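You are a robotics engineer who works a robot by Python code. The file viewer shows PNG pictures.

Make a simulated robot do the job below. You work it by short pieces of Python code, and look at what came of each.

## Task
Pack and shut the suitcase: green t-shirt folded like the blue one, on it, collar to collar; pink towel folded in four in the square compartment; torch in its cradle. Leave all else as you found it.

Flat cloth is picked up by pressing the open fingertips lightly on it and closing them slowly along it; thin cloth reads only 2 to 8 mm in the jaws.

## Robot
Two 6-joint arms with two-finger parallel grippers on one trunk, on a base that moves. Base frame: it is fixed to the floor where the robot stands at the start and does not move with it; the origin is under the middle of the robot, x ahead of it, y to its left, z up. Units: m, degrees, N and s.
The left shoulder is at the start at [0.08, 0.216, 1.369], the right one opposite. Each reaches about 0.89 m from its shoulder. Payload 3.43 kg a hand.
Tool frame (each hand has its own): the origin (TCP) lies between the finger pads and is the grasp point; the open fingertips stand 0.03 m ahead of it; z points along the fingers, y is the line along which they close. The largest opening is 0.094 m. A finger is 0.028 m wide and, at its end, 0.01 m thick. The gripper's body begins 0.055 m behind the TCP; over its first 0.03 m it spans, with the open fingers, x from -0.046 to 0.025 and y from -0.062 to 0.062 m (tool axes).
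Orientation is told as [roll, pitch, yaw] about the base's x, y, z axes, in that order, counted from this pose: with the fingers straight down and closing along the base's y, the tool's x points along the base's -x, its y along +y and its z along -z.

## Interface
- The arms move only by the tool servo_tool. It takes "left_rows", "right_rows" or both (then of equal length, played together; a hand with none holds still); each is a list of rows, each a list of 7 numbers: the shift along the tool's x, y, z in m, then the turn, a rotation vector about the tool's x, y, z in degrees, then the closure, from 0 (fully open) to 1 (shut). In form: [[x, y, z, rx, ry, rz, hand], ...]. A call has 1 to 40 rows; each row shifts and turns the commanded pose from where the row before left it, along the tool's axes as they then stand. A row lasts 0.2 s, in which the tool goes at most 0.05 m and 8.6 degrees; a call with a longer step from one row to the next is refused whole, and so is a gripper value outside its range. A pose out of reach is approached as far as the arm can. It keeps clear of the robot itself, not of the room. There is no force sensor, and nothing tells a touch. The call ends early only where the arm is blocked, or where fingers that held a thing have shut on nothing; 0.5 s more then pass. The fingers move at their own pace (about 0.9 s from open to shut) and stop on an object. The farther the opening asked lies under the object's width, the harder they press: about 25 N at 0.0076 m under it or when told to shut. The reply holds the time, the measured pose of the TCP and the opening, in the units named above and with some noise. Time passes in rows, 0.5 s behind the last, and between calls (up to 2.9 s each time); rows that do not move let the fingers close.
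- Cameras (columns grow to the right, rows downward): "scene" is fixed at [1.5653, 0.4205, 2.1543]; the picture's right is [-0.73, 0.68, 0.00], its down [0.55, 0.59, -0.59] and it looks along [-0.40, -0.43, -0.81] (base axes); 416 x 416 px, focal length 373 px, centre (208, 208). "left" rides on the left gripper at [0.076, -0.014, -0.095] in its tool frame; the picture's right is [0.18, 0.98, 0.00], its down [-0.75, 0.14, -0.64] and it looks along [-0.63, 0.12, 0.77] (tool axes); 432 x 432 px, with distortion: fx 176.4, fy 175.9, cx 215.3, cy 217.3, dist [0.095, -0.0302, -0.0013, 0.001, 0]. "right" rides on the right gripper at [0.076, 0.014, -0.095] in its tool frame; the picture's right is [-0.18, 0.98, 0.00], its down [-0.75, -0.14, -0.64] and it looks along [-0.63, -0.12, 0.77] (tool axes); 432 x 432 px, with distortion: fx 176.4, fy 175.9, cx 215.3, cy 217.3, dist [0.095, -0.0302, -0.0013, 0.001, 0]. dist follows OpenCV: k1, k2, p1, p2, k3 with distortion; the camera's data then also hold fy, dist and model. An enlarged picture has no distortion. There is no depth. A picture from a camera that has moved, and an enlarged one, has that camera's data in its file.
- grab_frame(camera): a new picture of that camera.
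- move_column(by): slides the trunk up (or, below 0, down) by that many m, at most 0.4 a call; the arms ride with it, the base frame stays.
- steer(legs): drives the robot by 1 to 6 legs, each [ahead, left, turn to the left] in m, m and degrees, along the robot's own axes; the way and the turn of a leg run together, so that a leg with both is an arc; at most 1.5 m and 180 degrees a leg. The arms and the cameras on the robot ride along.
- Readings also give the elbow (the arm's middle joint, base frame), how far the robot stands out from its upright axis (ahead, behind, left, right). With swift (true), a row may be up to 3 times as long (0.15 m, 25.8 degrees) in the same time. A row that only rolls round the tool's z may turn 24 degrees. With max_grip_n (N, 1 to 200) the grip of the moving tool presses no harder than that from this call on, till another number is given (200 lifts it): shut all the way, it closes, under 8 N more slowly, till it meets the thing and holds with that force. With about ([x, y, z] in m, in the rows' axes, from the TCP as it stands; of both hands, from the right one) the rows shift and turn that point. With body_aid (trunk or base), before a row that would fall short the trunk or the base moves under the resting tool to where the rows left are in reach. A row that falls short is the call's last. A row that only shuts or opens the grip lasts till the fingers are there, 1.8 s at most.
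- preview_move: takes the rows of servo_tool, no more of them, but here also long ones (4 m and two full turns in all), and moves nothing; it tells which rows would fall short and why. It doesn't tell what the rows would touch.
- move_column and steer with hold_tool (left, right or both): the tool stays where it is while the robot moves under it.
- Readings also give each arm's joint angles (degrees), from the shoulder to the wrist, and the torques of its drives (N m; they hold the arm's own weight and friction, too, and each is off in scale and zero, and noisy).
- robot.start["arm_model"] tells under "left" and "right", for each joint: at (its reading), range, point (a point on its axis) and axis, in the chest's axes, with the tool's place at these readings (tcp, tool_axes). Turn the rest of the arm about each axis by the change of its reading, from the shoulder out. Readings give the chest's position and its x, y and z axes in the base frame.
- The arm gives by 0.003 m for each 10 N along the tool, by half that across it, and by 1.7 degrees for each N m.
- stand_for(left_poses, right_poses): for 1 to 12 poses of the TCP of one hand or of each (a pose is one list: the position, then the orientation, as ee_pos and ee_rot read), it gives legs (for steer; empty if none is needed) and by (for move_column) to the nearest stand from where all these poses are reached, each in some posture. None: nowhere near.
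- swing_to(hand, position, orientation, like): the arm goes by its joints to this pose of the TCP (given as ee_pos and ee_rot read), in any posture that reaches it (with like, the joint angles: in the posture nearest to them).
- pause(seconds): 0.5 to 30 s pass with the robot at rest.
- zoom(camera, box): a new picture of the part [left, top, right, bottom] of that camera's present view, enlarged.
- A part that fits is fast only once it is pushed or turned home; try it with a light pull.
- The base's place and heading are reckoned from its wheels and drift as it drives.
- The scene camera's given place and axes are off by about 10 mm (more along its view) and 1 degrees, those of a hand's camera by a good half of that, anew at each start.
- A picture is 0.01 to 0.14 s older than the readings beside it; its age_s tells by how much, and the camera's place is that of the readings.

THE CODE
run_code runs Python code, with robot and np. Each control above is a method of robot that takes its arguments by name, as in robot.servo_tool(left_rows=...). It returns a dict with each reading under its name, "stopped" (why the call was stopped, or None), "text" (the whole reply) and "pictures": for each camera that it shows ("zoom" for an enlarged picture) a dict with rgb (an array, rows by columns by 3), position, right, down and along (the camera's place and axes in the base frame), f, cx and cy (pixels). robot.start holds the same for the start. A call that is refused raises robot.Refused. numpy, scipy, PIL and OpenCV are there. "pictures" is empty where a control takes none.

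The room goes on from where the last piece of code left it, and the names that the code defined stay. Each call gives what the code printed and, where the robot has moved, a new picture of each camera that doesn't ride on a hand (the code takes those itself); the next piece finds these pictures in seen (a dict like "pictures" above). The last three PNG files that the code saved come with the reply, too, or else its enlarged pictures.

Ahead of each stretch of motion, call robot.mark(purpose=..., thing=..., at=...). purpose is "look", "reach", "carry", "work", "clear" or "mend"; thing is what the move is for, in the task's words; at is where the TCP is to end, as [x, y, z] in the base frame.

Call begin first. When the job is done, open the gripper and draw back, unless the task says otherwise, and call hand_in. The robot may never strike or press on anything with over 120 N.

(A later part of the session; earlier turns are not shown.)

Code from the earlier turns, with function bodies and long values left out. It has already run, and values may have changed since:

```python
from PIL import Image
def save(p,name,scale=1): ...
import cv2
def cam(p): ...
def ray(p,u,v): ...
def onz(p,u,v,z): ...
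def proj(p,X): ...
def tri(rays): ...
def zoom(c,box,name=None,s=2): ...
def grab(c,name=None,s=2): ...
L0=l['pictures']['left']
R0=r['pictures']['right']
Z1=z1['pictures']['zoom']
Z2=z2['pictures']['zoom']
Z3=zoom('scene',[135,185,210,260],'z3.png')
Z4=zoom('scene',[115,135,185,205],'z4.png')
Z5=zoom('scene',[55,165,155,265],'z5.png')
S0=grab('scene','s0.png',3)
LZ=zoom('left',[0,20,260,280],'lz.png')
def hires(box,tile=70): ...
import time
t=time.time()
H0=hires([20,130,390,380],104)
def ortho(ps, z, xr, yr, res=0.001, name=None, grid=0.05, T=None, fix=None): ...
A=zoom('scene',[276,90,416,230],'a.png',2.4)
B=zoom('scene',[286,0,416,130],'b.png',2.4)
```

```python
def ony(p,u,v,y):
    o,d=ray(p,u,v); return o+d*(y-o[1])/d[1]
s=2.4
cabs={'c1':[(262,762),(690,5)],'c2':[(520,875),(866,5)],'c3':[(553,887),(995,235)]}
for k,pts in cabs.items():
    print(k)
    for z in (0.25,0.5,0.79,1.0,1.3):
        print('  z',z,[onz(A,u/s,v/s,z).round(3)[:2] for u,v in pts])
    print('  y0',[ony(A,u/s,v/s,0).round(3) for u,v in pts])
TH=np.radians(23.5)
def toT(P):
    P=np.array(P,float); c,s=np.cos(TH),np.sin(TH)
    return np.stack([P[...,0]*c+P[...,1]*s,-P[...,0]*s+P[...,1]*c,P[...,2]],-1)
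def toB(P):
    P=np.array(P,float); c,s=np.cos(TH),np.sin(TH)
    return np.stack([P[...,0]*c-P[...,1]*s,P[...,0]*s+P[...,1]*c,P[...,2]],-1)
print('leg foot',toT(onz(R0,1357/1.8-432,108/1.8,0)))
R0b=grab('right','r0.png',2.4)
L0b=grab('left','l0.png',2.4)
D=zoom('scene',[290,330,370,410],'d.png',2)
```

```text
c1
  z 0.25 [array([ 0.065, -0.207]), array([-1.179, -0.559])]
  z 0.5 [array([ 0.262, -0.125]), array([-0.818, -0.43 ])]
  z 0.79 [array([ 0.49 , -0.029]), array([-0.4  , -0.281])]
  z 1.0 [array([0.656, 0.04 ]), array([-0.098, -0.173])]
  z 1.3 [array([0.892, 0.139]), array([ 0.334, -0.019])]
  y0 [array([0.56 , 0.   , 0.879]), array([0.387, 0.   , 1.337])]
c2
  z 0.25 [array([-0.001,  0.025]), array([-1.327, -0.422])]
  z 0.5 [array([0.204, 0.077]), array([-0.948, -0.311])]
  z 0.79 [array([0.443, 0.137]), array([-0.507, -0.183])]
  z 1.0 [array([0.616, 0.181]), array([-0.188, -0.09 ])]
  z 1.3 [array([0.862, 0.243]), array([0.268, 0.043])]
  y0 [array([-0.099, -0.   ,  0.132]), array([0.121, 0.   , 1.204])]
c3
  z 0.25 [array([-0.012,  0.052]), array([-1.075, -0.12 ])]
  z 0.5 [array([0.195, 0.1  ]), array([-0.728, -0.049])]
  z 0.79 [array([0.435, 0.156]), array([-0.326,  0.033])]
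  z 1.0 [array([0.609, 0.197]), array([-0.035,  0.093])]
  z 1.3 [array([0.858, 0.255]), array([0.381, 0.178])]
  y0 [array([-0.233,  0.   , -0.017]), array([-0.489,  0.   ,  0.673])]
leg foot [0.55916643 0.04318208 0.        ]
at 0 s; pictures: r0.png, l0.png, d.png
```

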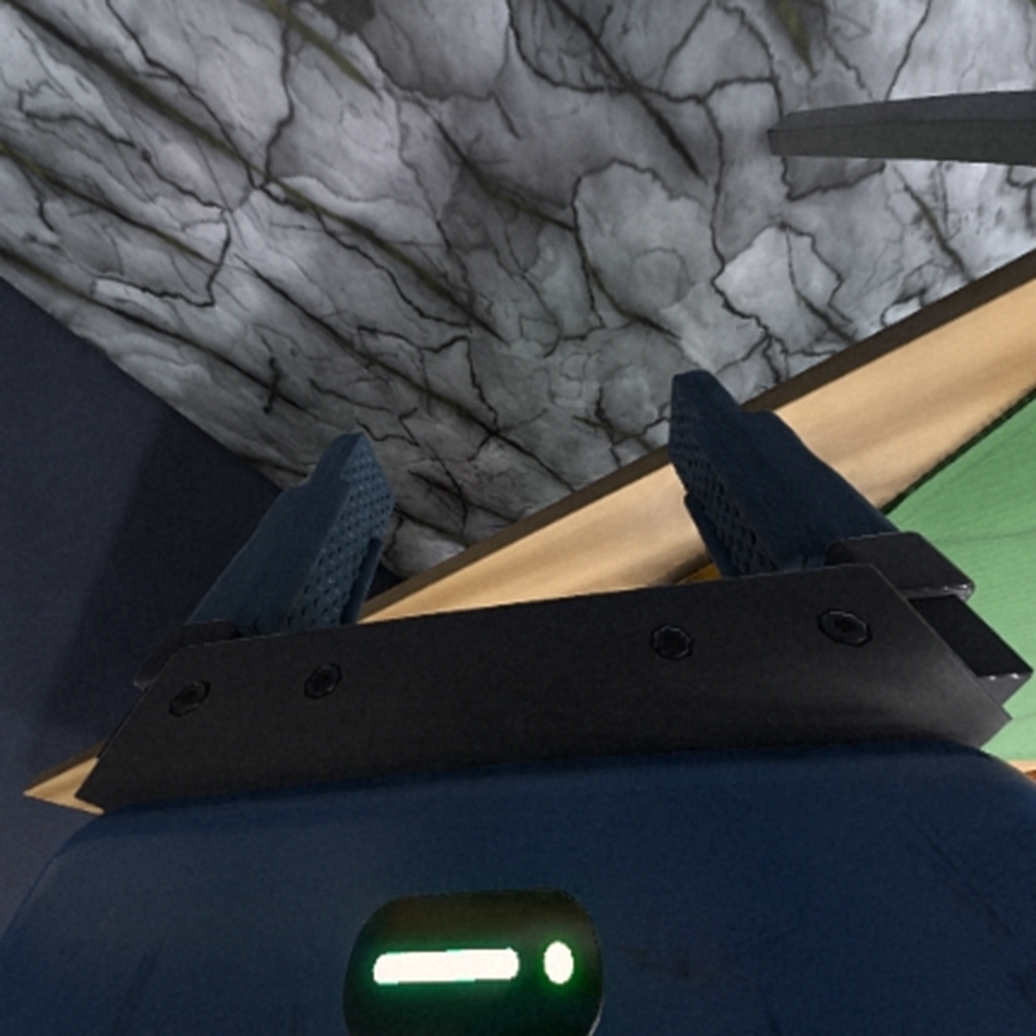

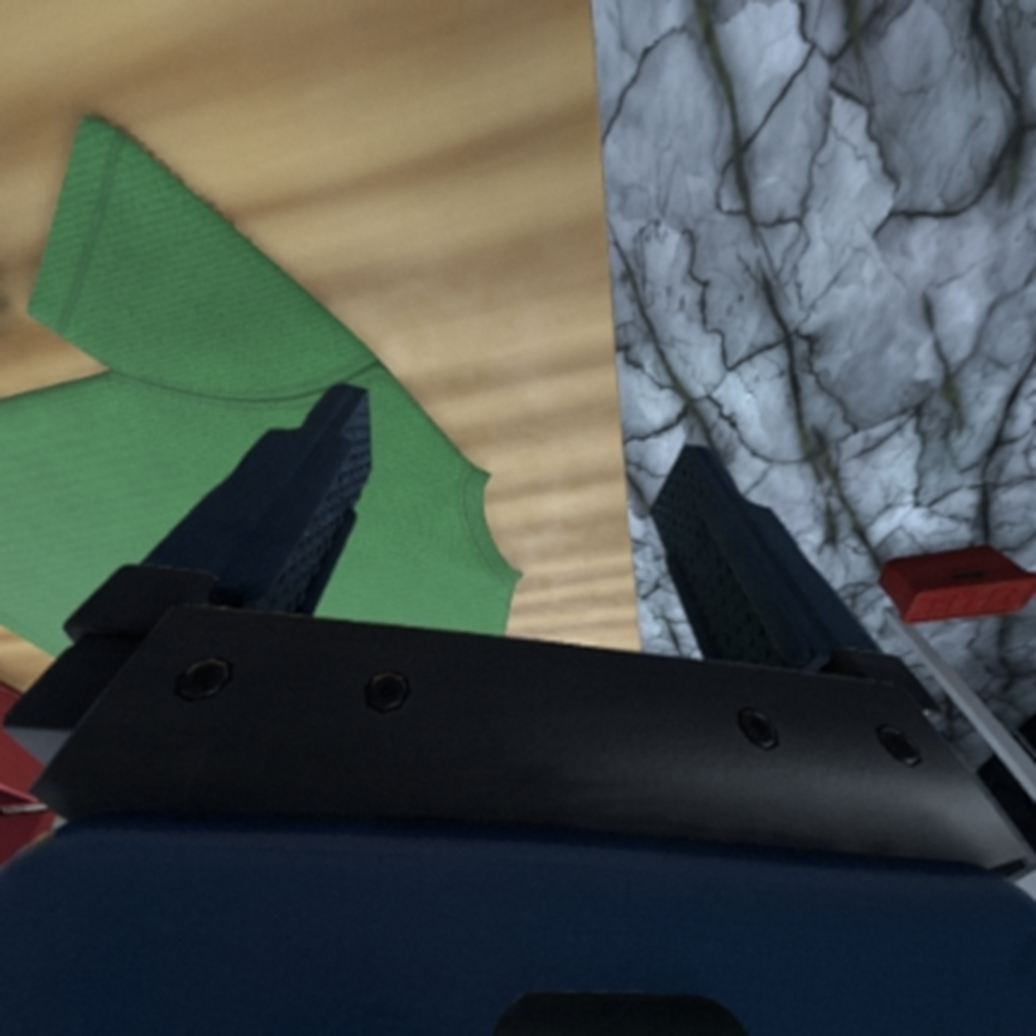

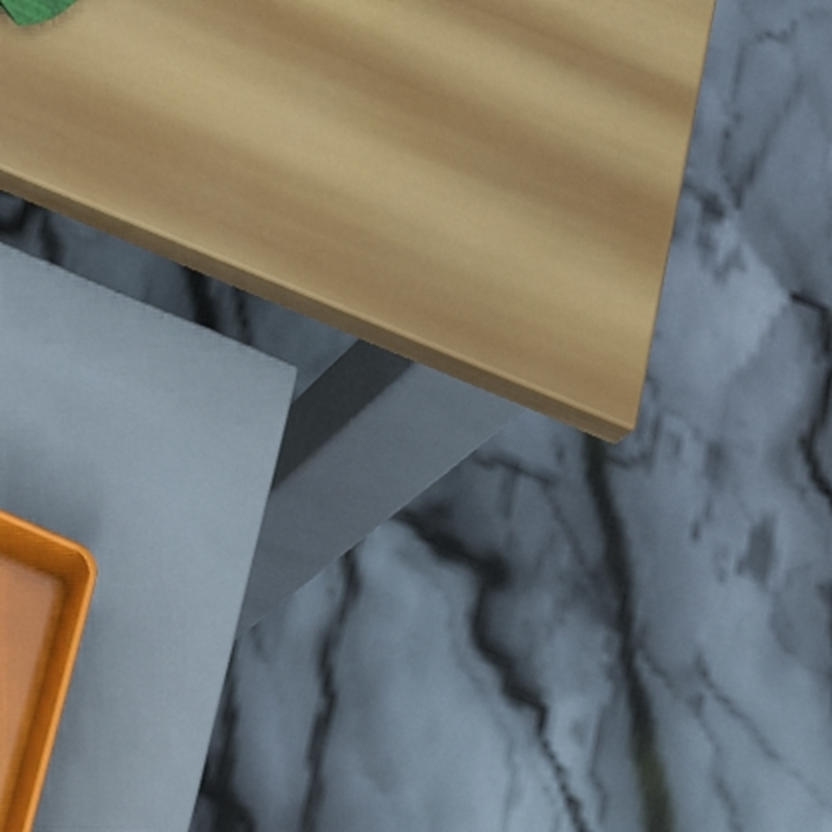

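```python
from scipy.spatial.transform import Rotation as Rot, Slerp
from scipy.optimize import least_squares
AM=robot.start['arm_model']
IDX=[0,1,3,4,5,6]
def rotm(ax,a):
    ax=np.array(ax,float); ax/=np.linalg.norm(ax)
    K=np.array([[0,-ax[2],ax[1]],[ax[2],0,-ax[0]],[-ax[1],ax[0],0]])
    return np.eye(3)+np.sin(a)*K+(1-np.cos(a))*K@K
def fk(h,q,full=False):
    m=AM[h]; R=np.eye(3); t=np.zeros(3); pts=[]; axs=[]
    for k,i in enumerate(IDX):
        p=np.array(m['point'][i]); pts.append(R@p+t); a=np.array(m['axis'][i]); axs.append(R@a/np.linalg.norm(a))
        Ri=rotm(a,np.radians(q[k]-m['at'][i])); t=R@(p-Ri@p)+t; R=R@Ri
    P=R@np.array(m['tcp'])+t; Rt=R@np.array(m['tool_axes']).T
    return (P,Rt,pts,axs) if full else (P,Rt)
LO=np.array([AM['left']['range'][i][0] for i in IDX]);HI=np.array([AM['left']['range'][i][1] for i in IDX])
def ik(h,P,R,q0):
    q=np.array(q0,float)
    for it in range(60):
        p,r,pts,axs=fk(h,q,True)
        e=np.concatenate([P-p,0.2*Rot.from_matrix(R@r.T).as_rotvec()])
        if np.linalg.norm(e)<2e-4: break
        J=np.array([np.concatenate([np.cross(a,p-c),0.2*a]) for a,c in zip(axs,pts)]).T
        dq=np.degrees(J.T@np.linalg.solve(J@J.T+1e-4*np.eye(6),e))
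        dq*=min(1,20/np.abs(dq).max()); q=np.clip(q+dq,LO,HI)
    return q,float(np.linalg.norm(e))
R0m=np.diag([-1.,1,-1])
def Rz(d): return rotm([0,0,1],np.radians(d))
def Ry(d): return rotm([0,1,0],np.radians(d))
def Rx(d): return rotm([1,0,0],np.radians(d))
def rpy2R(r): return Rz(r[2])@Ry(r[1])@Rx(r[0])@R0m
def R2rpy(R): return Rot.from_matrix(R@R0m.T).as_euler('xyz',degrees=True)
def ori(yaw=0,fwd=0,left=0):
    # table frame: fingers lean forward(+u) by fwd, to the left(+v) by left; yaw of closing axis
    n=np.hypot(fwd,left)
    T=np.eye(3) if n<1e-9 else rotm([left,-fwd,0],np.radians(n))
    return T@Rz(yaw)@R0m
def chk(h,P,R,stand,q0=None):
    # P,R in table frame; stand=(u,v,heading,chest z)
    Rc=Rz(stand[2]); c=np.array([stand[0],stand[1],stand[3]])
    if q0 is None: q0=[0,30,70,0,-100,0]
    return ik(h,Rc.T@(np.array(P)-c),Rc.T@R,q0)
sp={'hemF':(80,473),'hemN':(226,160),'pitN':(519,258),'slInN':(513,221),'slOutN':(635,206),'seamN':(682,341),'colN':(712,446),'colF':(686,562),'seamF':(608,642),'slOutF':(478,751),'slInF':(375,633),'pitF':(404,601)}
for k,(a,b) in sp.items(): print(k,toT(onz(Z2,a/2,b/2,0.792)).round(3))
for k,(a,b) in {'NR':(258,140),'NL':(675,292),'FL':(455,735)}.items(): print('blue',k,toT(onz(Z3,a/2,b/2,0.815)).round(3))
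for su in (0.30,0.34):
  for cz in (1.25,1.3,1.37,1.45):
    print('stand',su,cz)
    for nm,h,P,R in [('far sl',"left",(1.06,-0.16,0.82),ori(0,0)),('far sl20',"left",(1.05,-0.16,0.82),ori(0,20)),('far hem',"right",(0.97,-0.5,0.82),ori(0,0)),('near sl',"left",(0.535,-0.16,0.82),ori(0,0)),('near sl-20',"left",(0.535,-0.16,0.82),ori(0,20)),('near hem',"right",(0.63,-0.5,0.82),ori(0,0)),('mid hi',"left",(0.7,-0.16,1.0),ori(0,0)),('mid',"right",(0.8,-0.5,0.83),ori(0,0))]:
        q,e=chk(h,P,R,(su,-0.33,0,cz)); print('   ',nm,q.round(0),round(e,3))
```

```text
hemF [ 0.987 -0.513  0.792]
hemN [ 0.619 -0.519  0.792]
pitN [ 0.615 -0.224  0.792]
slInN [ 0.576 -0.24   0.792]
slOutN [ 0.512 -0.137  0.792]
seamN [ 0.644 -0.063  0.792]
colN [ 0.739 -0.016  0.792]
colF [ 0.857 -0.014  0.792]
seamF [ 0.952 -0.057  0.792]
slOutF [ 1.081 -0.13   0.792]
slInF [ 1.021 -0.234  0.792]
pitF [ 0.985 -0.22   0.792]
blue NR [ 0.746 -0.863  0.815]
blue NL [ 0.747 -0.675  0.815]
blue FL [ 0.962 -0.664  0.815]
stand 0.3 1.25
    far sl [ -4.  57.  30.   0. -85.   4.] 0.029
    far sl20 [ -4.  45.  50.  -2. -75.   4.] 0.0
    far hem [  -4.   43.   57.   -0. -100.    4.] 0.0
    near sl [ -16.  -28.  145.    0. -115.   16.] 0.011
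    near sl-20 [-28. -43. 147.  -9. -89.  27.] 0.016
    near hem [ -10.  -11.  134.    0. -115.   10.] 0.037
    mid hi [ -14.   36.  147.  -23. -115.  -10.] 0.349
    mid [  -6.   15.  105.   -0. -115.    6.] 0.024
stand 0.3 1.3
    far sl [ -4.  54.  30.   0. -80.   4.] 0.043
    far sl20 [ -4.  47.  38.  -2. -65.   5.] 0.0
    far hem [ -4.  43.  47.  -0. -90.   4.] 0.0
    near sl [ -16.  -31.  137.    0. -107.   16.] 0.0
    near sl-20 [-28. -44. 140.  -9. -79.  28.] 0.0
    near hem [ -10.  -14.  126.    0. -112.   10.] 0.0
    mid hi [  -8.   20.  143.    0. -115.    8.] 0.237
    mid [  -6.   12.   99.   -0. -111.    6.] 0.0
stand 0.3 1.37
    far sl [ -4.  48.  30.   0. -73.   4.] 0.069
    far sl20 [ -4.  58.   2.  -2. -40.   6.] 0.017
    far hem [ -4.  54.  12.  -0. -66.   4.] 0.001
    near sl [-16. -31. 125.   0. -94.  16.] 0.0
    near sl-20 [-28. -42. 127. -10. -68.  31.] 0.0
    near hem [-10. -16. 115.  -0. -99.  10.] 0.0
    mid hi [  -8.    6.  131.    0. -115.    8.] 0.108
    mid [ -6.  11.  89.  -0. -99.   6.] 0.0
stand 0.3 1.45
    far sl [ -4.  43.  30.   0. -66.   4.] 0.104
    far sl20 [ -4.  53.   2.  -2. -33.   6.] 0.06
    far hem [ -4.  40.  30.  -0. -67.   4.] 0.04
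    near sl [-16. -29. 109.   0. -80.  16.] 0.0
    near sl-20 [-28. -38. 111. -11. -55.  33.] 0.0
    near hem [-10. -15. 100.   0. -85.  10.] 0.0
    mid hi [  -8.   -2.  120.    0. -115.    8.] 0.017
    mid [ -6.  12.  73.  -0. -84.   6.] 0.0
stand 0.34 1.25
    far sl [ -4.  59.  25.   0. -84.   4.] 0.0
    far sl20 [ -5.  36.  66.  -2. -83.   5.] 0.0
    far hem [  -5.   35.   71.   -0. -106.    5.] 0.0
    near sl [ -22.  -36.  147.    0. -113.   22.] 0.013
    near sl-20 [-45. -50. 147. -14. -86.  44.] 0.032
    near hem [ -12.  -18.  139.    0. -115.   12.] 0.03
    mid hi [ -25.   36.  147.  -61. -115.  -39.] 0.338
    mid [  -7.    9.  113.   -0. -115.    7.] 0.036
stand 0.34 1.3
    far sl [ -4.  53.  29.   0. -81.   4.] 0.014
    far sl20 [ -5.  36.  58.  -2. -74.   5.] 0.0
    far hem [ -5.  34.  64.  -0. -98.   5.] 0.0
    near sl [ -22.  -38.  141.    0. -103.   22.] 0.0
    near sl-20 [-45. -50. 142. -14. -78.  47.] 0.0
    near hem [ -12.  -21.  131.    0. -110.   12.] 0.0
    mid hi [  -9.   16.  147.    0. -115.    9.] 0.247
    mid [  -7.    6.  107.    0. -113.    7.] 0.0
stand 0.34 1.37
    far sl [ -4.  47.  30.   0. -74.   4.] 0.039
    far sl20 [ -5.  39.  39.  -2. -58.   5.] 0.0
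    far hem [ -5.  36.  48.  -0. -84.   5.] 0.0
    near sl [-22. -38. 128.   0. -90.  22.] 0.0
    near sl-20 [-45. -48. 129. -15. -67.  49.] 0.0
    near hem [-12. -23. 120.   0. -97.  12.] 0.0
    mid hi [  -9.    1.  138.    0. -115.    9.] 0.117
    mid [  -7.    4.   97.    0. -101.    7.] 0.0
stand 0.34 1.45
    far sl [ -4.  42.  30.   0. -66.   4.] 0.075
    far sl20 [ -5.  51.   2.  -2. -32.   6.] 0.029
    far hem [ -5.  39.  29.  -0. -66.   5.] 0.013
    near sl [-22. -35. 112.   0. -77.  22.] 0.0
    near sl-20 [-45. -43. 112. -17. -56.  53.] 0.0
    near hem [-12. -21. 104.  -0. -83.  12.] 0.0
    mid hi [  -9.   -8.  126.    0. -115.    9.] 0.018
    mid [ -7.   5.  81.  -0. -86.   7.] 0.0
at 0 s; pictures: none, as the robot has not moved
```

```python
def poseB(P,R): return [float(x) for x in list(toB(P))+list(R2rpy(Rz(23.5)@R))]
for u in (1.0,1.05,1.15,1.25):
    try:
        r_=robot.stand_for(left_poses=[poseB((u,-0.165,0.82),ori(0,0))],right_poses=[poseB((u-0.07,-0.5,0.82),ori(0,0))])
        print(u,r_['text'])
    except Exception as e: print(u,e)
print(toT(onz(A,461/2.4,1023/2.4,0.25)),onz(A,461/2.4,1023/2.4,0.25))
st=robot.start
def armpts(h,rd):
    q=np.array(rd[h+'_joint angles'])[IDX]
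    P,R,pts,axs=fk(h,q,True); Rc=np.array(rd['chest axes']).T; c=np.array(rd['chest position'])
    return [Rc@p+c for p in pts]
def tips(h,rd):
    P=np.array(rd[h+'_ee_pos']);R=rpy2R(rd[h+'_ee_rot']);w=rd[h+'_gripper_width']
    return [P+R@np.array([0,s*(w/2+0.005),0.03]) for s in (-1,1)]
E=zoom('scene',[275,105,345,175],None); F=zoom('scene',[346,175,416,245],None)
def draw(p,pts,name,s=2,col=(255,255,0),rad=None):
    im=cv2.resize(np.asarray(p['rgb']).astype(np.uint8),None,fx=s,fy=s,interpolation=cv2.INTER_CUBIC)
    for X in pts:
        u,v=proj(p,X)[0]*s
        if abs(u)<5000 and abs(v)<5000: cv2.drawMarker(im,(int(round(u)),int(round(v))),col,cv2.MARKER_CROSS,12,1)
    if name: Image.fromarray(im).save(name)
    return im
draw(E,armpts('right',st)[4:5]+tips('right',st),'e.png',2.4);draw(F,armpts('left',st)[4:5]+tips('left',st),'f.png',2.4)
draw(B,armpts('right',st),'g.png',2.4)
g=robot.grab_frame(camera='left'); print(g.keys()); print(g['text'])
```

```text
1.0 legs: [[0.45, -0.15, 0.0], [0.0, 0.0, 15.0]]
by: -0.1
1.05 legs: [[0.45, -0.15, 0.0], [0.0, 0.0, 15.0]]
by: -0.2
1.15 legs: None
by: None
1.25 legs: None
by: None
[0.18264461 0.00812875 0.25      ] [0.16425474 0.08028392 0.25      ]
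dict_keys(['stopped', 'text', 'taken', 'pictures'])
taken
at 0 s; pictures: scene, e.png, f.png, g.png
```

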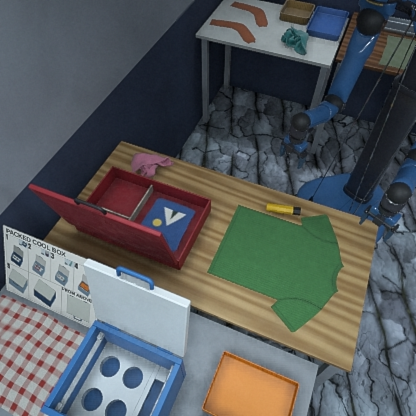

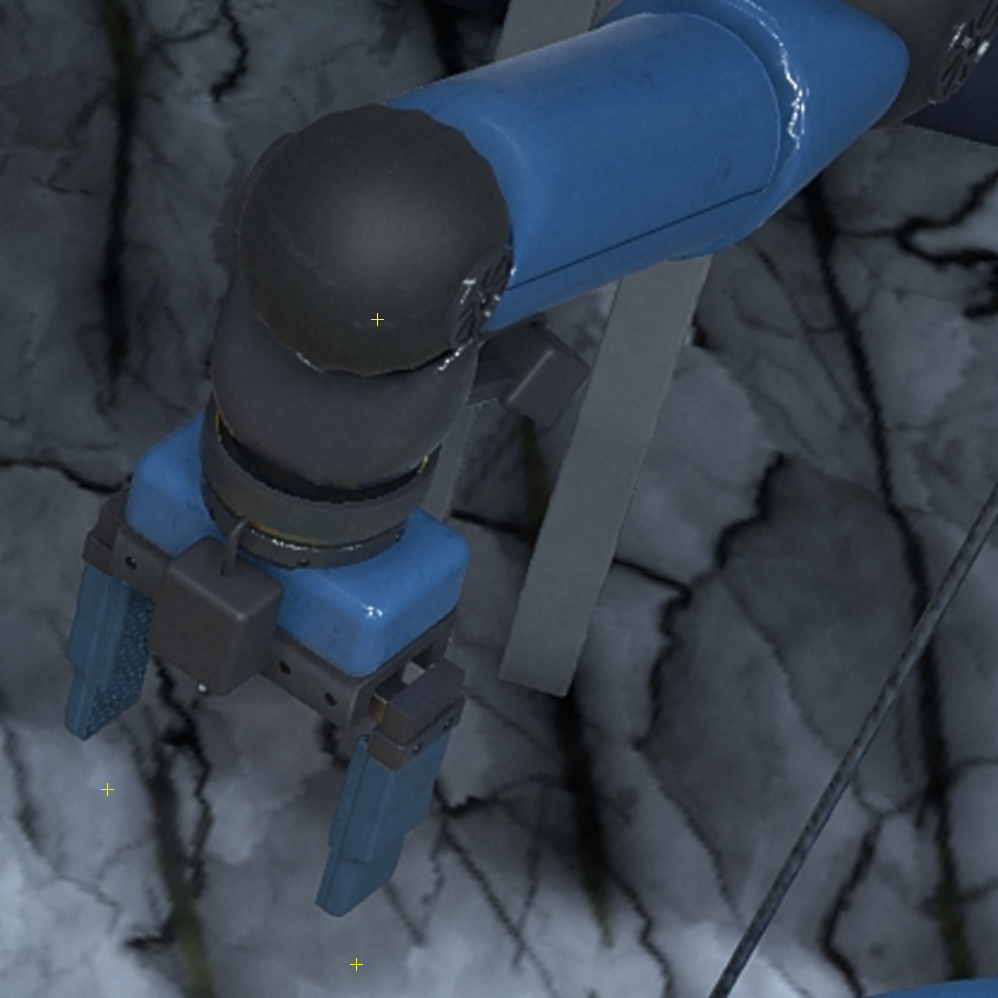

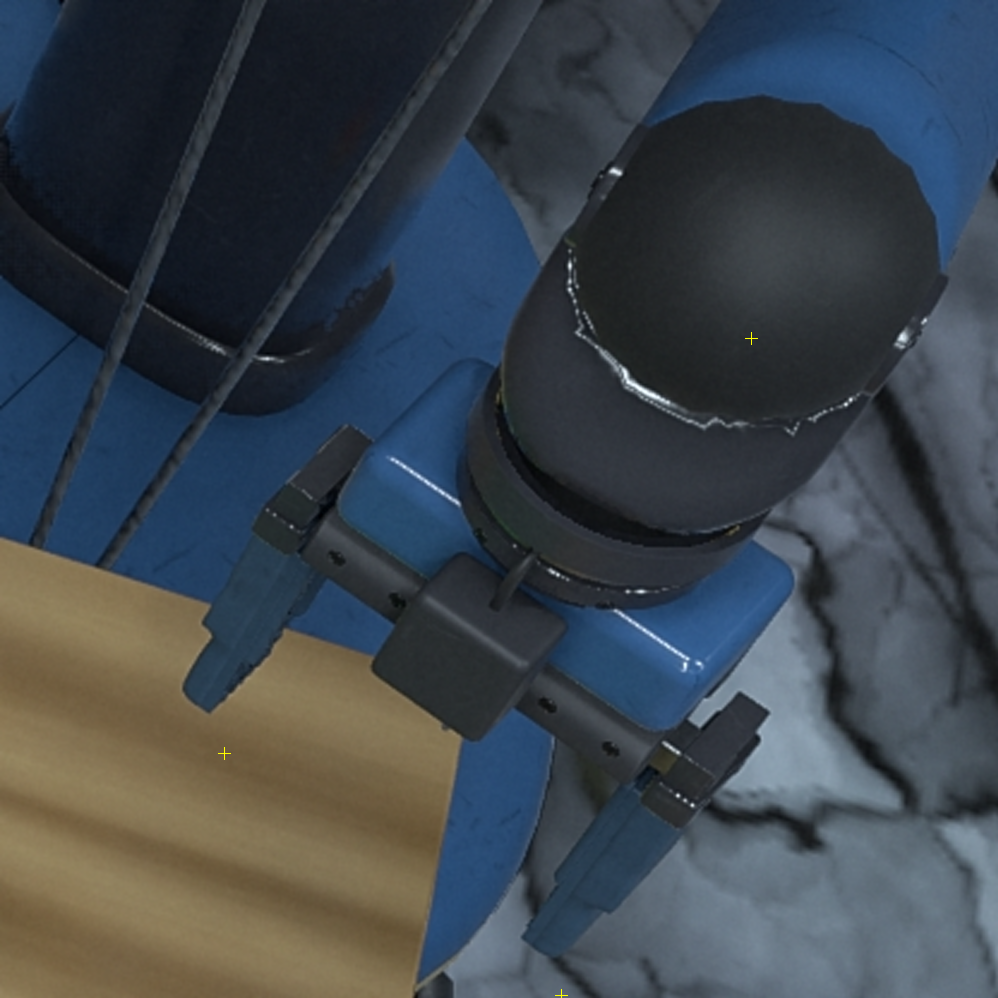

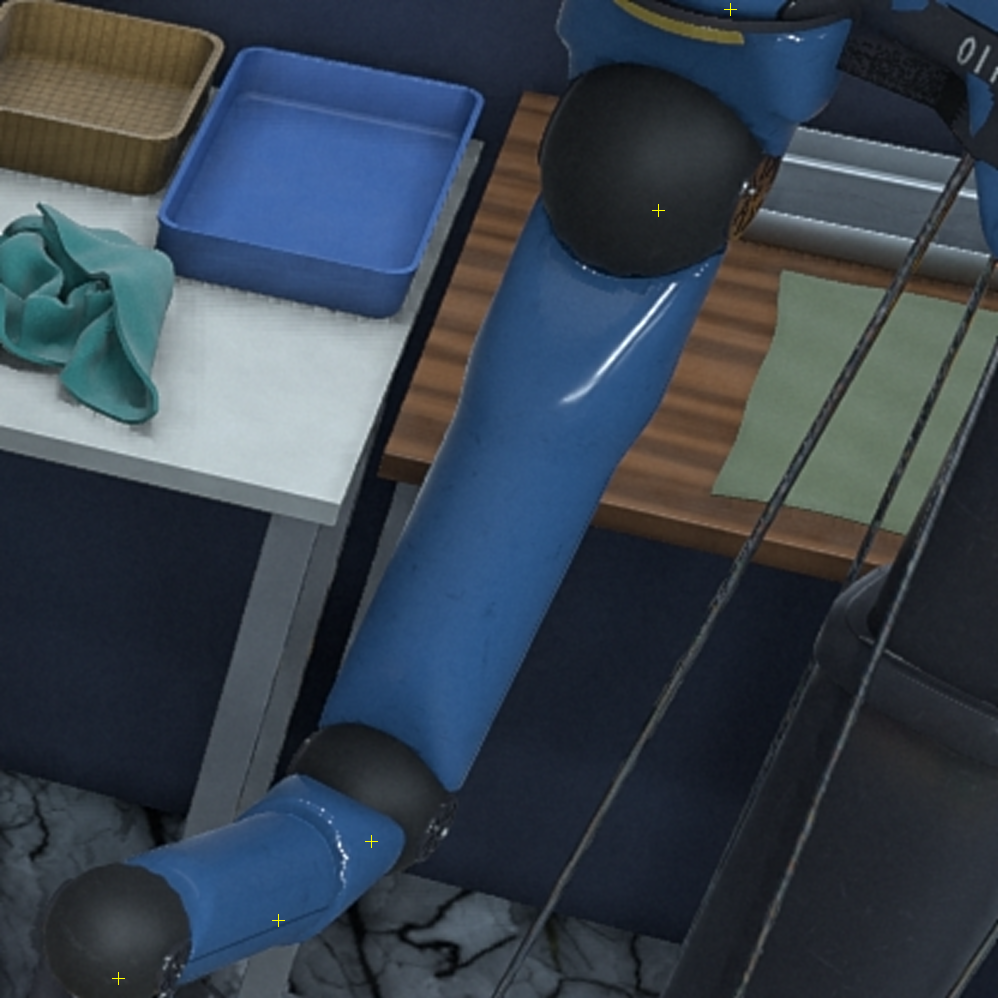

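```python
# bundle adjustment; world = start base frame ("true"); each stand k has a drift told->true
OBS=[]   # (camname, piccam, stand, u, v, feature or ('known',X_told,stand), sigma_px, toolR)
FEAT={}  # name -> [X0, onplane offset or None]
CUR={'stand':0}
STANDS={0:np.zeros(3)}  # told centre of each stand
def addobs(cn,p,u,v,f,sig=1.0,stand=None):
    OBS.append((cn,cam(p),CUR['stand'] if stand is None else stand,u,v,f,sig))
CAL={'scene':np.zeros(6),'left':np.zeros(6),'right':np.zeros(6),'z':0.79,'D':{0:np.zeros(3)}}
def drift(X,k,C=None,inv=False,vec=False):
    C=C or CAL; d=C['D'][k]; c=STANDS[k]; R=rotm([0,0,1],d[2]); t=np.array([d[0],d[1],0]); X=np.array(X,float)
    if vec: return X@(R if inv else R.T)
    return (X-c-t)@R+c if inv else (X-c)@R.T+c+t
def fixc(cn,p,k=None,C=None):
    C=C or CAL; k=CUR['stand'] if k is None else k
    e=C[cn]; M=np.stack([p['right'],p['down'],p['along']],1).astype(float)
    U,_,Vt=np.linalg.svd(M); M=U@Vt
    pos=np.array(p['position'])+M@e[:3]; M=M@Rot.from_rotvec(e[3:]).as_matrix()
    if cn!='scene': pos=drift(pos,k,C); M=drift(M.T,k,C,vec=True).T
    q=dict(p); q.update(position=pos,right=M[:,0],down=M[:,1],along=M[:,2]); return q
ZPRI=[0.79,0.02]
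def solve(verbose=True):
    names=list(FEAT); ks=[k for k in STANDS if k!=0]
    def unpack(x):
        C={'scene':x[0:6],'left':x[6:12],'right':x[12:18],'z':x[18],'D':{0:np.zeros(3)}}; i=19
        for k in ks: C['D'][k]=x[i:i+3]; i+=3
        Fp={}
        for n in names:
            if FEAT[n][1] is None: Fp[n]=x[i:i+3]; i+=3
            else: Fp[n]=np.array([x[i],x[i+1],C['z']+FEAT[n][1]]); i+=2
        return C,Fp
    x0=list(CAL['scene'])+list(CAL['left'])+list(CAL['right'])+[CAL['z']]
    for k in ks: x0+=list(CAL['D'].get(k,np.zeros(3)))
    for n in names: x0+=list(FEAT[n][0][:3 if FEAT[n][1] is None else 2])
    def res(x,detail=False):
        C,Fp=unpack(x); r=[]; det=[]
        for cn,p,k,u,v,f,sig in OBS:
            X=Fp[f] if isinstance(f,str) else drift(f,k,C)
            e=(proj(fixc(cn,p,k,C),X)[0]-[u,v])/sig; r+=list(e); det.append((cn,k,f if isinstance(f,str) else 'known',e.round(1)))
        r+=list(C['scene']/[.008,.008,.015,.012,.012,.012])
        for c in ('left','right'): r+=list(C[c]/[.004,.004,.006,.007,.007,.007])
        r.append((C['z']-ZPRI[0])/ZPRI[1])
        for k in ks: r+=list((C['D'][k]-(C['D'][k-1] if k-1 in C['D'] else 0))/[.015,.015,.02])
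        return det if detail else np.array(r)
    s=least_squares(res,np.array(x0),loss='soft_l1',x_scale=0.01)
    C,Fp=unpack(s.x); CAL.update(C)
    for n in names: FEAT[n][0]=Fp[n]
    cov=np.linalg.inv(s.jac.T@s.jac)
    if verbose:
        for c in ('scene','left','right'): print(c,(C[c][:3]*1000).round(1),np.degrees(C[c][3:]).round(2))
        print('z',round(C['z'],4),'+-',round(cov[18,18]**.5,4),'D',{k:(v*[1000,1000,57.3]).round(1) for k,v in C['D'].items()})
        print('big',[d for d in res(s.x,True) if np.abs(d[3]).max()>2],'rms',np.sqrt(np.mean(res(s.x)**2)).round(2))
s=2.4
for P_,X,(u,v) in [(E,armpts('right',st)[4],(374,243)),(E,tips('right',st)[0],(103,713)),(E,tips('right',st)[1],(354,892)),(F,armpts('left',st)[4],(757,280)),(F,tips('left',st)[0],(218,683)),(F,tips('left',st)[1],(560,929)),(B,armpts('right',st)[1],(652,170))]:
    addobs('scene',P_,u/s,v/s,X,2.0)
for k,(a,b) in sp.items():
    FEAT[k]=[onz(Z2,a/2,b/2,0.792),0.002]; addobs('scene',Z2,a/2,b/2,k,1.0)
for k,(a,b) in {'slOutN':(131,102),'slInN':(53,370),'pitN':(155,444),'seamN':(518,424),'colN':(676,582),'colF':(721,726)}.items():
    addobs('left',LZ,a/2,b/2,k,1.5 if k!='slOutN' else 4)
solve()
for k in FEAT: print(k,toT(FEAT[k][0]).round(3))
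for nm,a in [('table nearR',(364,423)),('table nearL',(1135,678)),('table farL',(1052,1112))]:
    print(nm,toT(onz(fixc('scene',S0),a[0]/3,a[1]/3,CAL['z'])).round(3))
```

```text
scene [-3.3 -3.7  4.8] [-0.85  0.2   0.06]
left [-1.9  0.4  5.9] [-0.13  0.02  0.1 ]
right [-0.  0. -0.] [0. 0. 0.]
z 0.782 +- 0.0044 D {0: array([0., 0., 0.])}
big [('scene', 0, 'known', array([ 2.5, -1.9]))] rms 0.59
hemF [ 1.001 -0.505  0.784]
hemN [ 0.637 -0.509  0.784]
pitN [ 0.631 -0.216  0.784]
slInN [ 0.595 -0.232  0.784]
slOutN [ 0.531 -0.13   0.784]
seamN [ 0.66  -0.054  0.784]
colN [ 0.756 -0.008  0.784]
colF [ 0.871 -0.007  0.784]
seamF [ 0.966 -0.05   0.784]
slOutF [ 1.094 -0.122  0.784]
slInF [ 1.035 -0.227  0.784]
pitF [ 0.999 -0.213  0.784]
table nearR [ 0.502 -1.208  0.782]
table nearL [0.499 0.088 0.782]
table farL [1.14  0.095 0.782]
at 0 s; pictures: none, as the robot has not moved
```

```python
def S(p,U,V,z,s=2): return toT(onz(fixc('scene',p),U/s,V/s,z))
def SV(p,top,bot,zb,s=2):
    # height of a point standing vertically over 'bot'
    b=onz(fixc('scene',p),bot[0]/s,bot[1]/s,zb); o,d=ray(fixc('scene',p),top[0]/s,top[1]/s)
    X,_=tri([(o,d),(b,np.array([0,0,1.]))]); return toT(b).round(3),toT(X).round(3),np.round(_,4)
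zt=CAL['z']
print('farL corner',SV(Z1,(636,513),(636,554),zt))
print('nearL corner',SV(Z1,(757,274),(758,314),zt))
print('nearR inner',SV(Z5,(484,17),(509,104),zt+0.006))
print('divider',SV(Z4,(441,596),(457,659),zt+0.006))
for k,a in {'NL':(757,274),'NR':(367,143),'FL':(636,513)}.items(): print(k,S(Z1,*a,0.862).round(3))
for k,(a,b) in {'NR':(258,140),'NL':(675,292),'FL':(455,735)}.items(): print('blue',k,S(Z3,a,b,0.805).round(3))
for z in (1.1,1.15,1.2): print(z,'lid top',S(Z1,557,410,z).round(3),S(Z1,42,214,z).round(3))
print('torch',S(Z2,356,172,0.8).round(3),S(Z2,511,191,0.8).round(3))

def ease(t): return t*t*(3-2*t)
def tip2tcp(P,R): return np.array(P)-R[:,2]*0.03
def arc_path(p0,p1,h,n,oris,skew=0.0):
    out=[]
    for i in range(1,n+1):
        t=ease(i/n)*0.6+0.4*i/n; a=np.pi*t
        s=(1-np.cos(a))/2; s=s+skew*np.sin(a)**2
        P=np.array(p0)*(1-s)+np.array(p1)*s; P[2]+=h*np.sin(a)
        o=np.array(oris[0])*(1-t)+np.array(oris[1])*t; R=ori(*o)
        out.append((tip2tcp(P,R),R))
    return out
def testpath(h,path,stand,q0=None):
    qs=[];es=[];q=q0
    for P,R in [(p[0],p[1]) for p in path]:
        if q is None:
            best=None
            for j7 in (-100,0,100):
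                for j4 in (50,110):
                    qq,e=chk(h,P,R,stand,[0,20,j4,0,-90,j7])
                    if best is None or e<best[1]-1e-4: best=(qq,e)
            q,e=best
        else: q,e=chk(h,P,R,stand,q)
        qs.append(q);es.append(e)
    return np.array(qs),np.array(es)
for cz in (1.28,1.32,1.36,1.40,1.45):
    stand=(0.355,-0.36,0,cz); print(cz)
    for nm,h,p0,p1,hh,o0,o1 in [('farS','left',(1.04,-0.147,zt),(0.79,-0.147,zt+.02),0.13,(-119,0,0),(-61,40,0)),('farH','right',(0.957,-0.485,zt),(0.875,-0.485,zt+.02),0.06,(-90,0,0),(-90,40,0)),
        ('nearS','left',(0.585,-0.153,zt),(0.85,-0.153,zt+.02),0.13,(-58,0,0),(-122,-25,0)),('nearH','right',(0.68,-0.49,zt),(0.76,-0.49,zt+.02),0.06,(-90,0,0),(-90,-25,0))]:
        R=ori(*o0); path=[(tip2tcp(p0,R),R)]+arc_path(p0,p1,hh,12,(o0,o1))
        qs,es=testpath(h,path,stand); print('  ',nm,es.max().round(3),qs.min(0).round(0),qs.max(0).round(0))
```

```text
farL corner (array([ 1.033, -0.609,  0.782]), array([ 1.032, -0.607,  0.87 ]), array([0.0026, 0.0026]))
nearL corner (array([ 0.71 , -0.613,  0.782]), array([ 0.71 , -0.614,  0.858]), array([0.0009, 0.0009]))
nearR inner (array([ 0.726, -1.099,  0.788]), array([ 0.726, -1.098,  0.862]), array([0.0005, 0.0005]))
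divider (array([ 0.724, -0.899,  0.788]), array([ 0.724, -0.9  ,  0.828]), array([0.0007, 0.0007]))
NL [ 0.713 -0.614  0.862]
NR [ 0.721 -1.103  0.862]
FL [ 1.027 -0.607  0.862]
blue NR [ 0.762 -0.852  0.805]
blue NL [ 0.762 -0.665  0.805]
blue FL [ 0.975 -0.656  0.805]
1.1 lid top [ 1.073 -0.642  1.1  ] [ 1.076 -1.17   1.1  ]
1.15 lid top [ 1.098 -0.623  1.15 ] [ 1.101 -1.126  1.15 ]
1.2 lid top [ 1.123 -0.604  1.2  ] [ 1.126 -1.082  1.2  ]
torch [ 0.612 -0.386  0.8  ] [ 0.573 -0.243  0.8  ]
1.28
   farS 0.0 [  -1.  -24.   43.   -1. -114. -119.] [ -0.  46. 136.   0. -65. -60.]
   farH 0.0 [ -17.   -7.   73.  -12. -105.  100.] [-10.  30. 118.   0. -70. 108.]
   nearS 0.331 [  -3.  -32.   77.    0. -115. -121.] [   0.   27.  147.    6. -108.  -55.]
   nearH 0.148 [ -19.  -13.   98.    0. -115.  105.] [ -11.   15.  129.    7. -115.  109.]
1.32
   farS 0.0 [  -1.  -24.   29.   -1. -108. -119.] [ -0.  50. 131.   0. -58. -60.]
   farH 0.0 [-17.  -8.  66. -12. -98. 100.] [-10.  29. 112.  -0. -63. 109.]
   nearS 0.199 [  -3.  -33.   71.    0. -115. -121.] [  -1.   27.  142.    1. -100.  -55.]
   nearH 0.098 [ -19.  -14.   92.    0. -115.  104.] [ -11.   13.  123.    6. -107.  109.]
1.36
   farS 0.012 [  -1.  -24.   26.   -1. -101. -119.] [ -0.  49. 125.   0. -51. -60.]
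   farH 0.0 [-17.  -8.  58. -13. -92. 100.] [-10.  30. 106.  -0. -56. 111.]
   nearS 0.133 [  -3.  -33.   63.    0. -115. -121.] [ -1.  27. 135.   1. -93. -55.]
   nearH 0.056 [ -19.  -15.   85.    0. -115.  103.] [ -11.   12.  117.    6. -100.  109.]
1.4
   farS 0.028 [  -1.  -23.   30.   -1.  -94. -119.] [ -0.  44. 119.   0. -44. -60.]
   farH 0.0 [-17.  -8.  47. -15. -85. 100.] [-10.  32. 100.  -0. -49. 113.]
   nearS 0.083 [  -3.  -33.   53.    0. -115. -121.] [ -1.  29. 129.   0. -86. -55.]
   nearH 0.018 [ -19.  -15.   77.    0. -115.  102.] [-11.  13. 110.   5. -92. 109.]
1.45
   farS 0.053 [  -1.  -21.   30.   -1.  -85. -119.] [ -0.  42. 110.   0. -35. -60.]
   farH 0.0 [-17.  -6.  12. -17. -75. 100.] [-10.  45.  90.  -0. -40. 117.]
   nearS 0.031 [  -3.  -31.   32.    0. -115. -121.] [ -1.  35. 121.   0. -78. -55.]
   nearH 0.0 [ -19.  -14.   65.    0. -110.  102.] [-11.  15. 101.   5. -84. 109.]
at 0 s; pictures: none, as the robot has not moved
```

```python
RT=Rz(23.5)
RD={'r':robot.start}
CMD={}
GRIP={'left':0.0,'right':0.0}
def sync(rd=None):
    rd=rd or RD['r']
    for h in ('left','right'): CMD[h]=(np.array(rd[h+'_ee_pos'],float),rpy2R(rd[h+'_ee_rot']))
def T2told(P,R,k=None):
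    k=CUR['stand'] if k is None else k
    return drift(toB(P),k,inv=True), drift((RT@R).T,k,inv=True,vec=True).T
def told2T(P,R,k=None):
    k=CUR['stand'] if k is None else k
    return toT(drift(P,k)), RT.T@drift(R.T,k,vec=True).T
def cur(h): return told2T(*CMD[h])
def meas(h,rd=None):
    rd=rd or RD['r']; return told2T(np.array(rd[h+'_ee_pos']),rpy2R(rd[h+'_ee_rot']))
def tipof(P,R): return P+0.03*R[:,2]
def standnow(rd=None):
    rd=rd or RD['r']; c=toT(drift(rd['chest position'],CUR['stand'])); ax=np.array(rd['chest axes'])[0]
    return (c[0],c[1],np.degrees(np.arctan2(ax[1],ax[0])+CAL['D'][CUR['stand']][2])-23.5,c[2])
def qnow(h): return np.array(RD['r'][h+'_joint angles'])[IDX]
def mkrows(h,path):
    P0,R0=CMD[h]; rows=[]
    for P,R,g in path:
        P,R=T2told(P,R)
        rows.append([float(x) for x in list(R0.T@(P-P0))+list(np.degrees(Rot.from_matrix(R0.T@R).as_rotvec()))+[min(1,max(0,g))]])
        P0,R0=P,R
    return rows,(P0,R0)
def status(rd=None):
    rd=rd or RD['r']
    for h in ('left','right'):
        P,R=meas(h,rd); Pc,Rc=cur(h)
        print(h,'tip',tipof(P,R).round(4),'err mm',((P-Pc)*1000).round(1),'deg',np.degrees(Rot.from_matrix(R@Rc.T).as_rotvec()).round(1),'w',rd[h+'_gripper_width'],'q',np.array(rd[h+'_joint angles'])[IDX].round(0),'tq',np.array(rd[h+'_joint torques'])[IDX])
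    print('stand',np.round(standnow(rd),3),'clock',rd['clock'],'stopped',rd['stopped'])
def pad(paths):
    n=max(len(p) for p in paths.values())
    return {h:list(p)+[p[-1]]*(n-len(p)) for h,p in paths.items()}
def check(paths,stand=None,q0=None,quiet=False):
    paths=pad(paths); stand=stand or standnow(); ok=True; Q={}
    for h,p in paths.items():
        qs,es=testpath(h,p,stand,qnow(h) if q0 is None else q0[h]); Q[h]=qs
        dq=np.abs(np.diff(qs,axis=0)).max() if len(qs)>1 else 0
        st_=max([np.linalg.norm(a[0]-b[0]) for a,b in zip(p[1:],p[:-1])]+[0]); ro=max([np.degrees(Rot.from_matrix(a[1]@b[1].T).magnitude()) for a,b in zip(p[1:],p[:-1])]+[0])
        if not quiet: print(h,len(p),'ikerr',es.max().round(4),'at',int(es.argmax()),'qmin',qs.min(0).round(0),'qmax',qs.max(0).round(0),'dq',round(dq,1),'step',round(st_,3),round(ro,1))
        ok&=es.max()<0.002
    return ok,Q
def go(paths,show=True,**kw):
    paths=pad(paths); args={}; ends={}
    for h,p in paths.items(): args[h+'_rows'],ends[h]=mkrows(h,p)
    n=len(next(iter(args.values())))
    for i in range(0,n,40):
        rd=robot.servo_tool(**{k:v[i:i+40] for k,v in args.items()},**kw); RD['r']=rd
        if rd['stopped']: break
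    if rd['stopped']:
        print('STOPPED',rd['text']); sync(rd)
    else:
        CMD.update(ends)
    for h,p in paths.items(): GRIP[h]=p[-1][2]
    if show: status(rd)
    return rd
def clo(w): return 1-w/0.094
def line(A,B,n=None,g0=None,g1=None,vmax=0.045,wmax=7.5,lift=0.0,smooth=0.6):
    (P0,R0_),(P1,R1)=A[:2],B[:2]
    g0=A[2] if g0 is None else g0; g1=B[2] if g1 is None else g1
    rv=Rot.from_matrix(R1@R0_.T).as_rotvec(); pk=1+0.5*smooth
    if n is None: n=int(np.ceil(max((np.linalg.norm(P1-P0)+2*lift)*pk/vmax,np.degrees(np.linalg.norm(rv))*pk/wmax,1)))
    out=[]
    for i in range(1,n+1):
        t=smooth*ease(i/n)+(1-smooth)*i/n
        out.append((P0+(P1-P0)*t+np.array([0,0,lift*np.sin(np.pi*t)]),Rot.from_rotvec(rv*t).as_matrix()@R0_,g0+(g1-g0)*min(1,1.5*i/n)))
    return out
def here(h): return cur(h)+(GRIP[h],)
def TP(tip,o,g):
    R=ori(*o) if not isinstance(o,np.ndarray) else o
    return (tip2tcp(np.array(tip,float),R),R,g)
def mark(purpose,thing,P): robot.mark(purpose=purpose,thing=thing,at=[float(x) for x in drift(toB(P),CUR['stand'],inv=True)])
sync()
ST_A=(0.355,-0.36)
goalL=TP((1.03,-0.155,zt+0.10),(-119,0,0),clo(0.04)); goalR=TP((0.965,-0.48,zt+0.11),(-90,0,0),clo(0.04))
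def rel(g):  # same pose relative to the robot, but at the start stand
    Rr=Rz(-23.5); return (Rr@(g[0]-np.array([ST_A[0],ST_A[1],0])),Rr@g[1],g[2])
a=here('left');b=here('right')
a=(a[0]-[0,0,0.045],)+a[1:];b=(b[0]-[0,0,0.045],)+b[1:]
pl=line(a,rel(goalL));pr=line(b,rel(goalR),n=len(pl))
print(check({'left':pl,'right':pr},stand=(0,0,-23.5,1.324))[0])
print([tipof(p[0],p[1]).round(3) for p in pr[::3]])
# the leg as a constant twist
d=toB([ST_A[0],ST_A[1],0])[:2]-np.array([-0.0024,0.0006]); th=np.radians(23.5)
leg=(Rz(-11.75)[:2,:2]@d)/(np.sin(th/2)/(th/2)); print(d,leg)
```

```text
left 21 ikerr 0.0002 at 12 qmin [  -1.   30.   58.   -0. -115. -118.] qmax [   9.   44.   85.    0. -102.  -11.] dq 6.8 step 0.008 7.4
right 21 ikerr 0.0001 at 11 qmin [ -10.   12.   79.   -0. -114.    7.] qmax [  -5.   33.  102.    0. -112.  100.] dq 5.9 step 0.009 5.6
True
[array([ 0.381, -0.359,  0.834]), array([ 0.396, -0.359,  0.84 ]), array([ 0.417, -0.358,  0.85 ]), array([ 0.441, -0.357,  0.86 ]), array([ 0.465, -0.355,  0.871]), array([ 0.487, -0.354,  0.881]), array([ 0.504, -0.354,  0.889])]
[ 0.47150599 -0.18918571] [ 0.42607998 -0.28322075]
at 0 s; pictures: none, as the robot has not moved
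```

```python
goalL=TP((1.03,-0.155,zt+0.10),(61,0,0),clo(0.04))
mark('reach','green t-shirt',goalL[0])
rd=robot.move_column(by=-0.045); RD['r']=rd; sync(); status()
pr=line(here('right'),rel(goalR),wmax=8.2,smooth=0.4); pl=line(here('left'),rel(goalL),n=len(pr))
ok,_=check({'left':pl,'right':pr})
if ok:
    go({'left':pl,'right':pr})
    L1=grab('left');R1=grab('right')
    rd=robot.steer(legs=[[float(leg[0]),float(leg[1]),23.5]]); RD['r']=rd; print(rd['text'])
    CUR['stand']=1; STANDS[1]=np.array([rd['robot x, y, heading'][0],rd['robot x, y, heading'][1],0]); CAL['D'][1]=np.zeros(3)
    sync(); status()
    L2=grab('left','l.png');R2=grab('right','r.png')
    Z6=zoom('scene',[190,170,370,350],'z.png',2.4)
```

```text
left tip [0.6553 0.0359 0.8911] err mm [0. 0. 0.] deg [0. 0. 0.] w 0.0939 q [   9.   29.   86.    0. -115.   -9.] tq [-0.63 17.56  5.98 -0.07  0.12 -0.27]
right tip [ 0.3783 -0.3593  0.8328] err mm [0. 0. 0.] deg [0. 0. 0.] w 0.0939 q [  -5.   11.  102.    0. -113.    5.] tq [ 0.43 11.82  6.78 -0.09  0.02 -0.24]
stand [ -0.      0.    -23.5     1.324] clock 1.2 stopped None
left 14 ikerr 0.0002 at 4 qmin [  -1.   30.   58.    0. -114.   -6.] qmax [   8.   44.   85.    0. -102.   62.] dq 6.6 step 0.012 5.6
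right 14 ikerr 0.0002 at 3 qmin [ -10.   12.   79.   -0. -114.   10.] qmax [  -5.   33.  101.    0. -112.  100.] dq 8.1 step 0.012 7.7
left tip [ 0.701  -0.08    0.8814] err mm [ 0.3  1.1 -0.6] deg [0.2 0.1 0. ] w 0.039 q [  -1.   44.   58.   -0. -102.   62.] tq [-1.050e+00  2.106e+01  7.100e+00 -1.000e-02 -2.000e-02 -2.300e-01]
right tip [ 0.5116 -0.353   0.8916] err mm [-0.   0.2 -0.4] deg [ 0.1 -0.   0.1] w 0.039 q [ -10.   33.   79.    0. -112.  100.] tq [ 0.45 18.3   7.31 -0.08  0.05 -0.28]
stand [  0.     -0.    -23.5     1.324] clock 4.5 stopped None
clock: 9.5
left_ee_pos: [1.0086, 0.2743, 0.9116]
left_ee_rot: [0.2, 0.0, 85.3]
left_gripper_width: 0.039
left_joint angles: [-1.0, 43.7, 0.0, 58.2, -0.1, -102.0, 61.9]
left_joint torques: [-0.86, 21.6, 0.49, 7.46, -0.05, 0.0, -0.21]
left_elbow: [0.7169, 0.148, 1.088]
right_ee_pos: [1.0834, -0.0499, 0.922]
right_ee_rot: [0.0, 0.1, -65.5]
right_gripper_width: 0.039
right_joint angles: [-10.2, 33.3, 0.0, 78.9, 0.1, -112.1, 100.0]
right_joint torques: [0.36, 18.36, 1.18, 7.12, -0.1, -0.01, -0.23]
right_elbow: [0.83, -0.225, 1.042]
trunk travel left (down, up): [-0.656, 0.184]
robot x, y, heading: [0.4791, -0.1892, 24.4]
stands out: [0.73, 0.4, 0.36, 0.36]
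chest position: [0.4784, -0.1911, 1.3241]
chest axes: [[0.9112, 0.4119, 0.0002], [-0.4119, 0.9112, -0.0003], [-0.0003, 0.0002, 1.0]]
left tip [ 1.0342 -0.1506  0.8816] err mm [0. 0. 0.] deg [0. 0. 0.] w 0.039 q [  -1.   44.   58.   -0. -102.   62.] tq [-0.86 21.6   7.46 -0.05  0.   -0.21]
right tip [ 0.9736 -0.4777  0.892 ] err mm [0. 0. 0.] deg [0. 0. 0.] w 0.039 q [ -10.   33.   79.    0. -112.  100.] tq [ 3.600e-01  1.836e+01  7.120e+00 -1.000e-01 -1.000e-02 -2.300e-01]
stand [ 0.363 -0.366  0.825  1.324] clock 9.5 stopped None
at 10 s; pictures: scene, l.png, r.png, z.png
```

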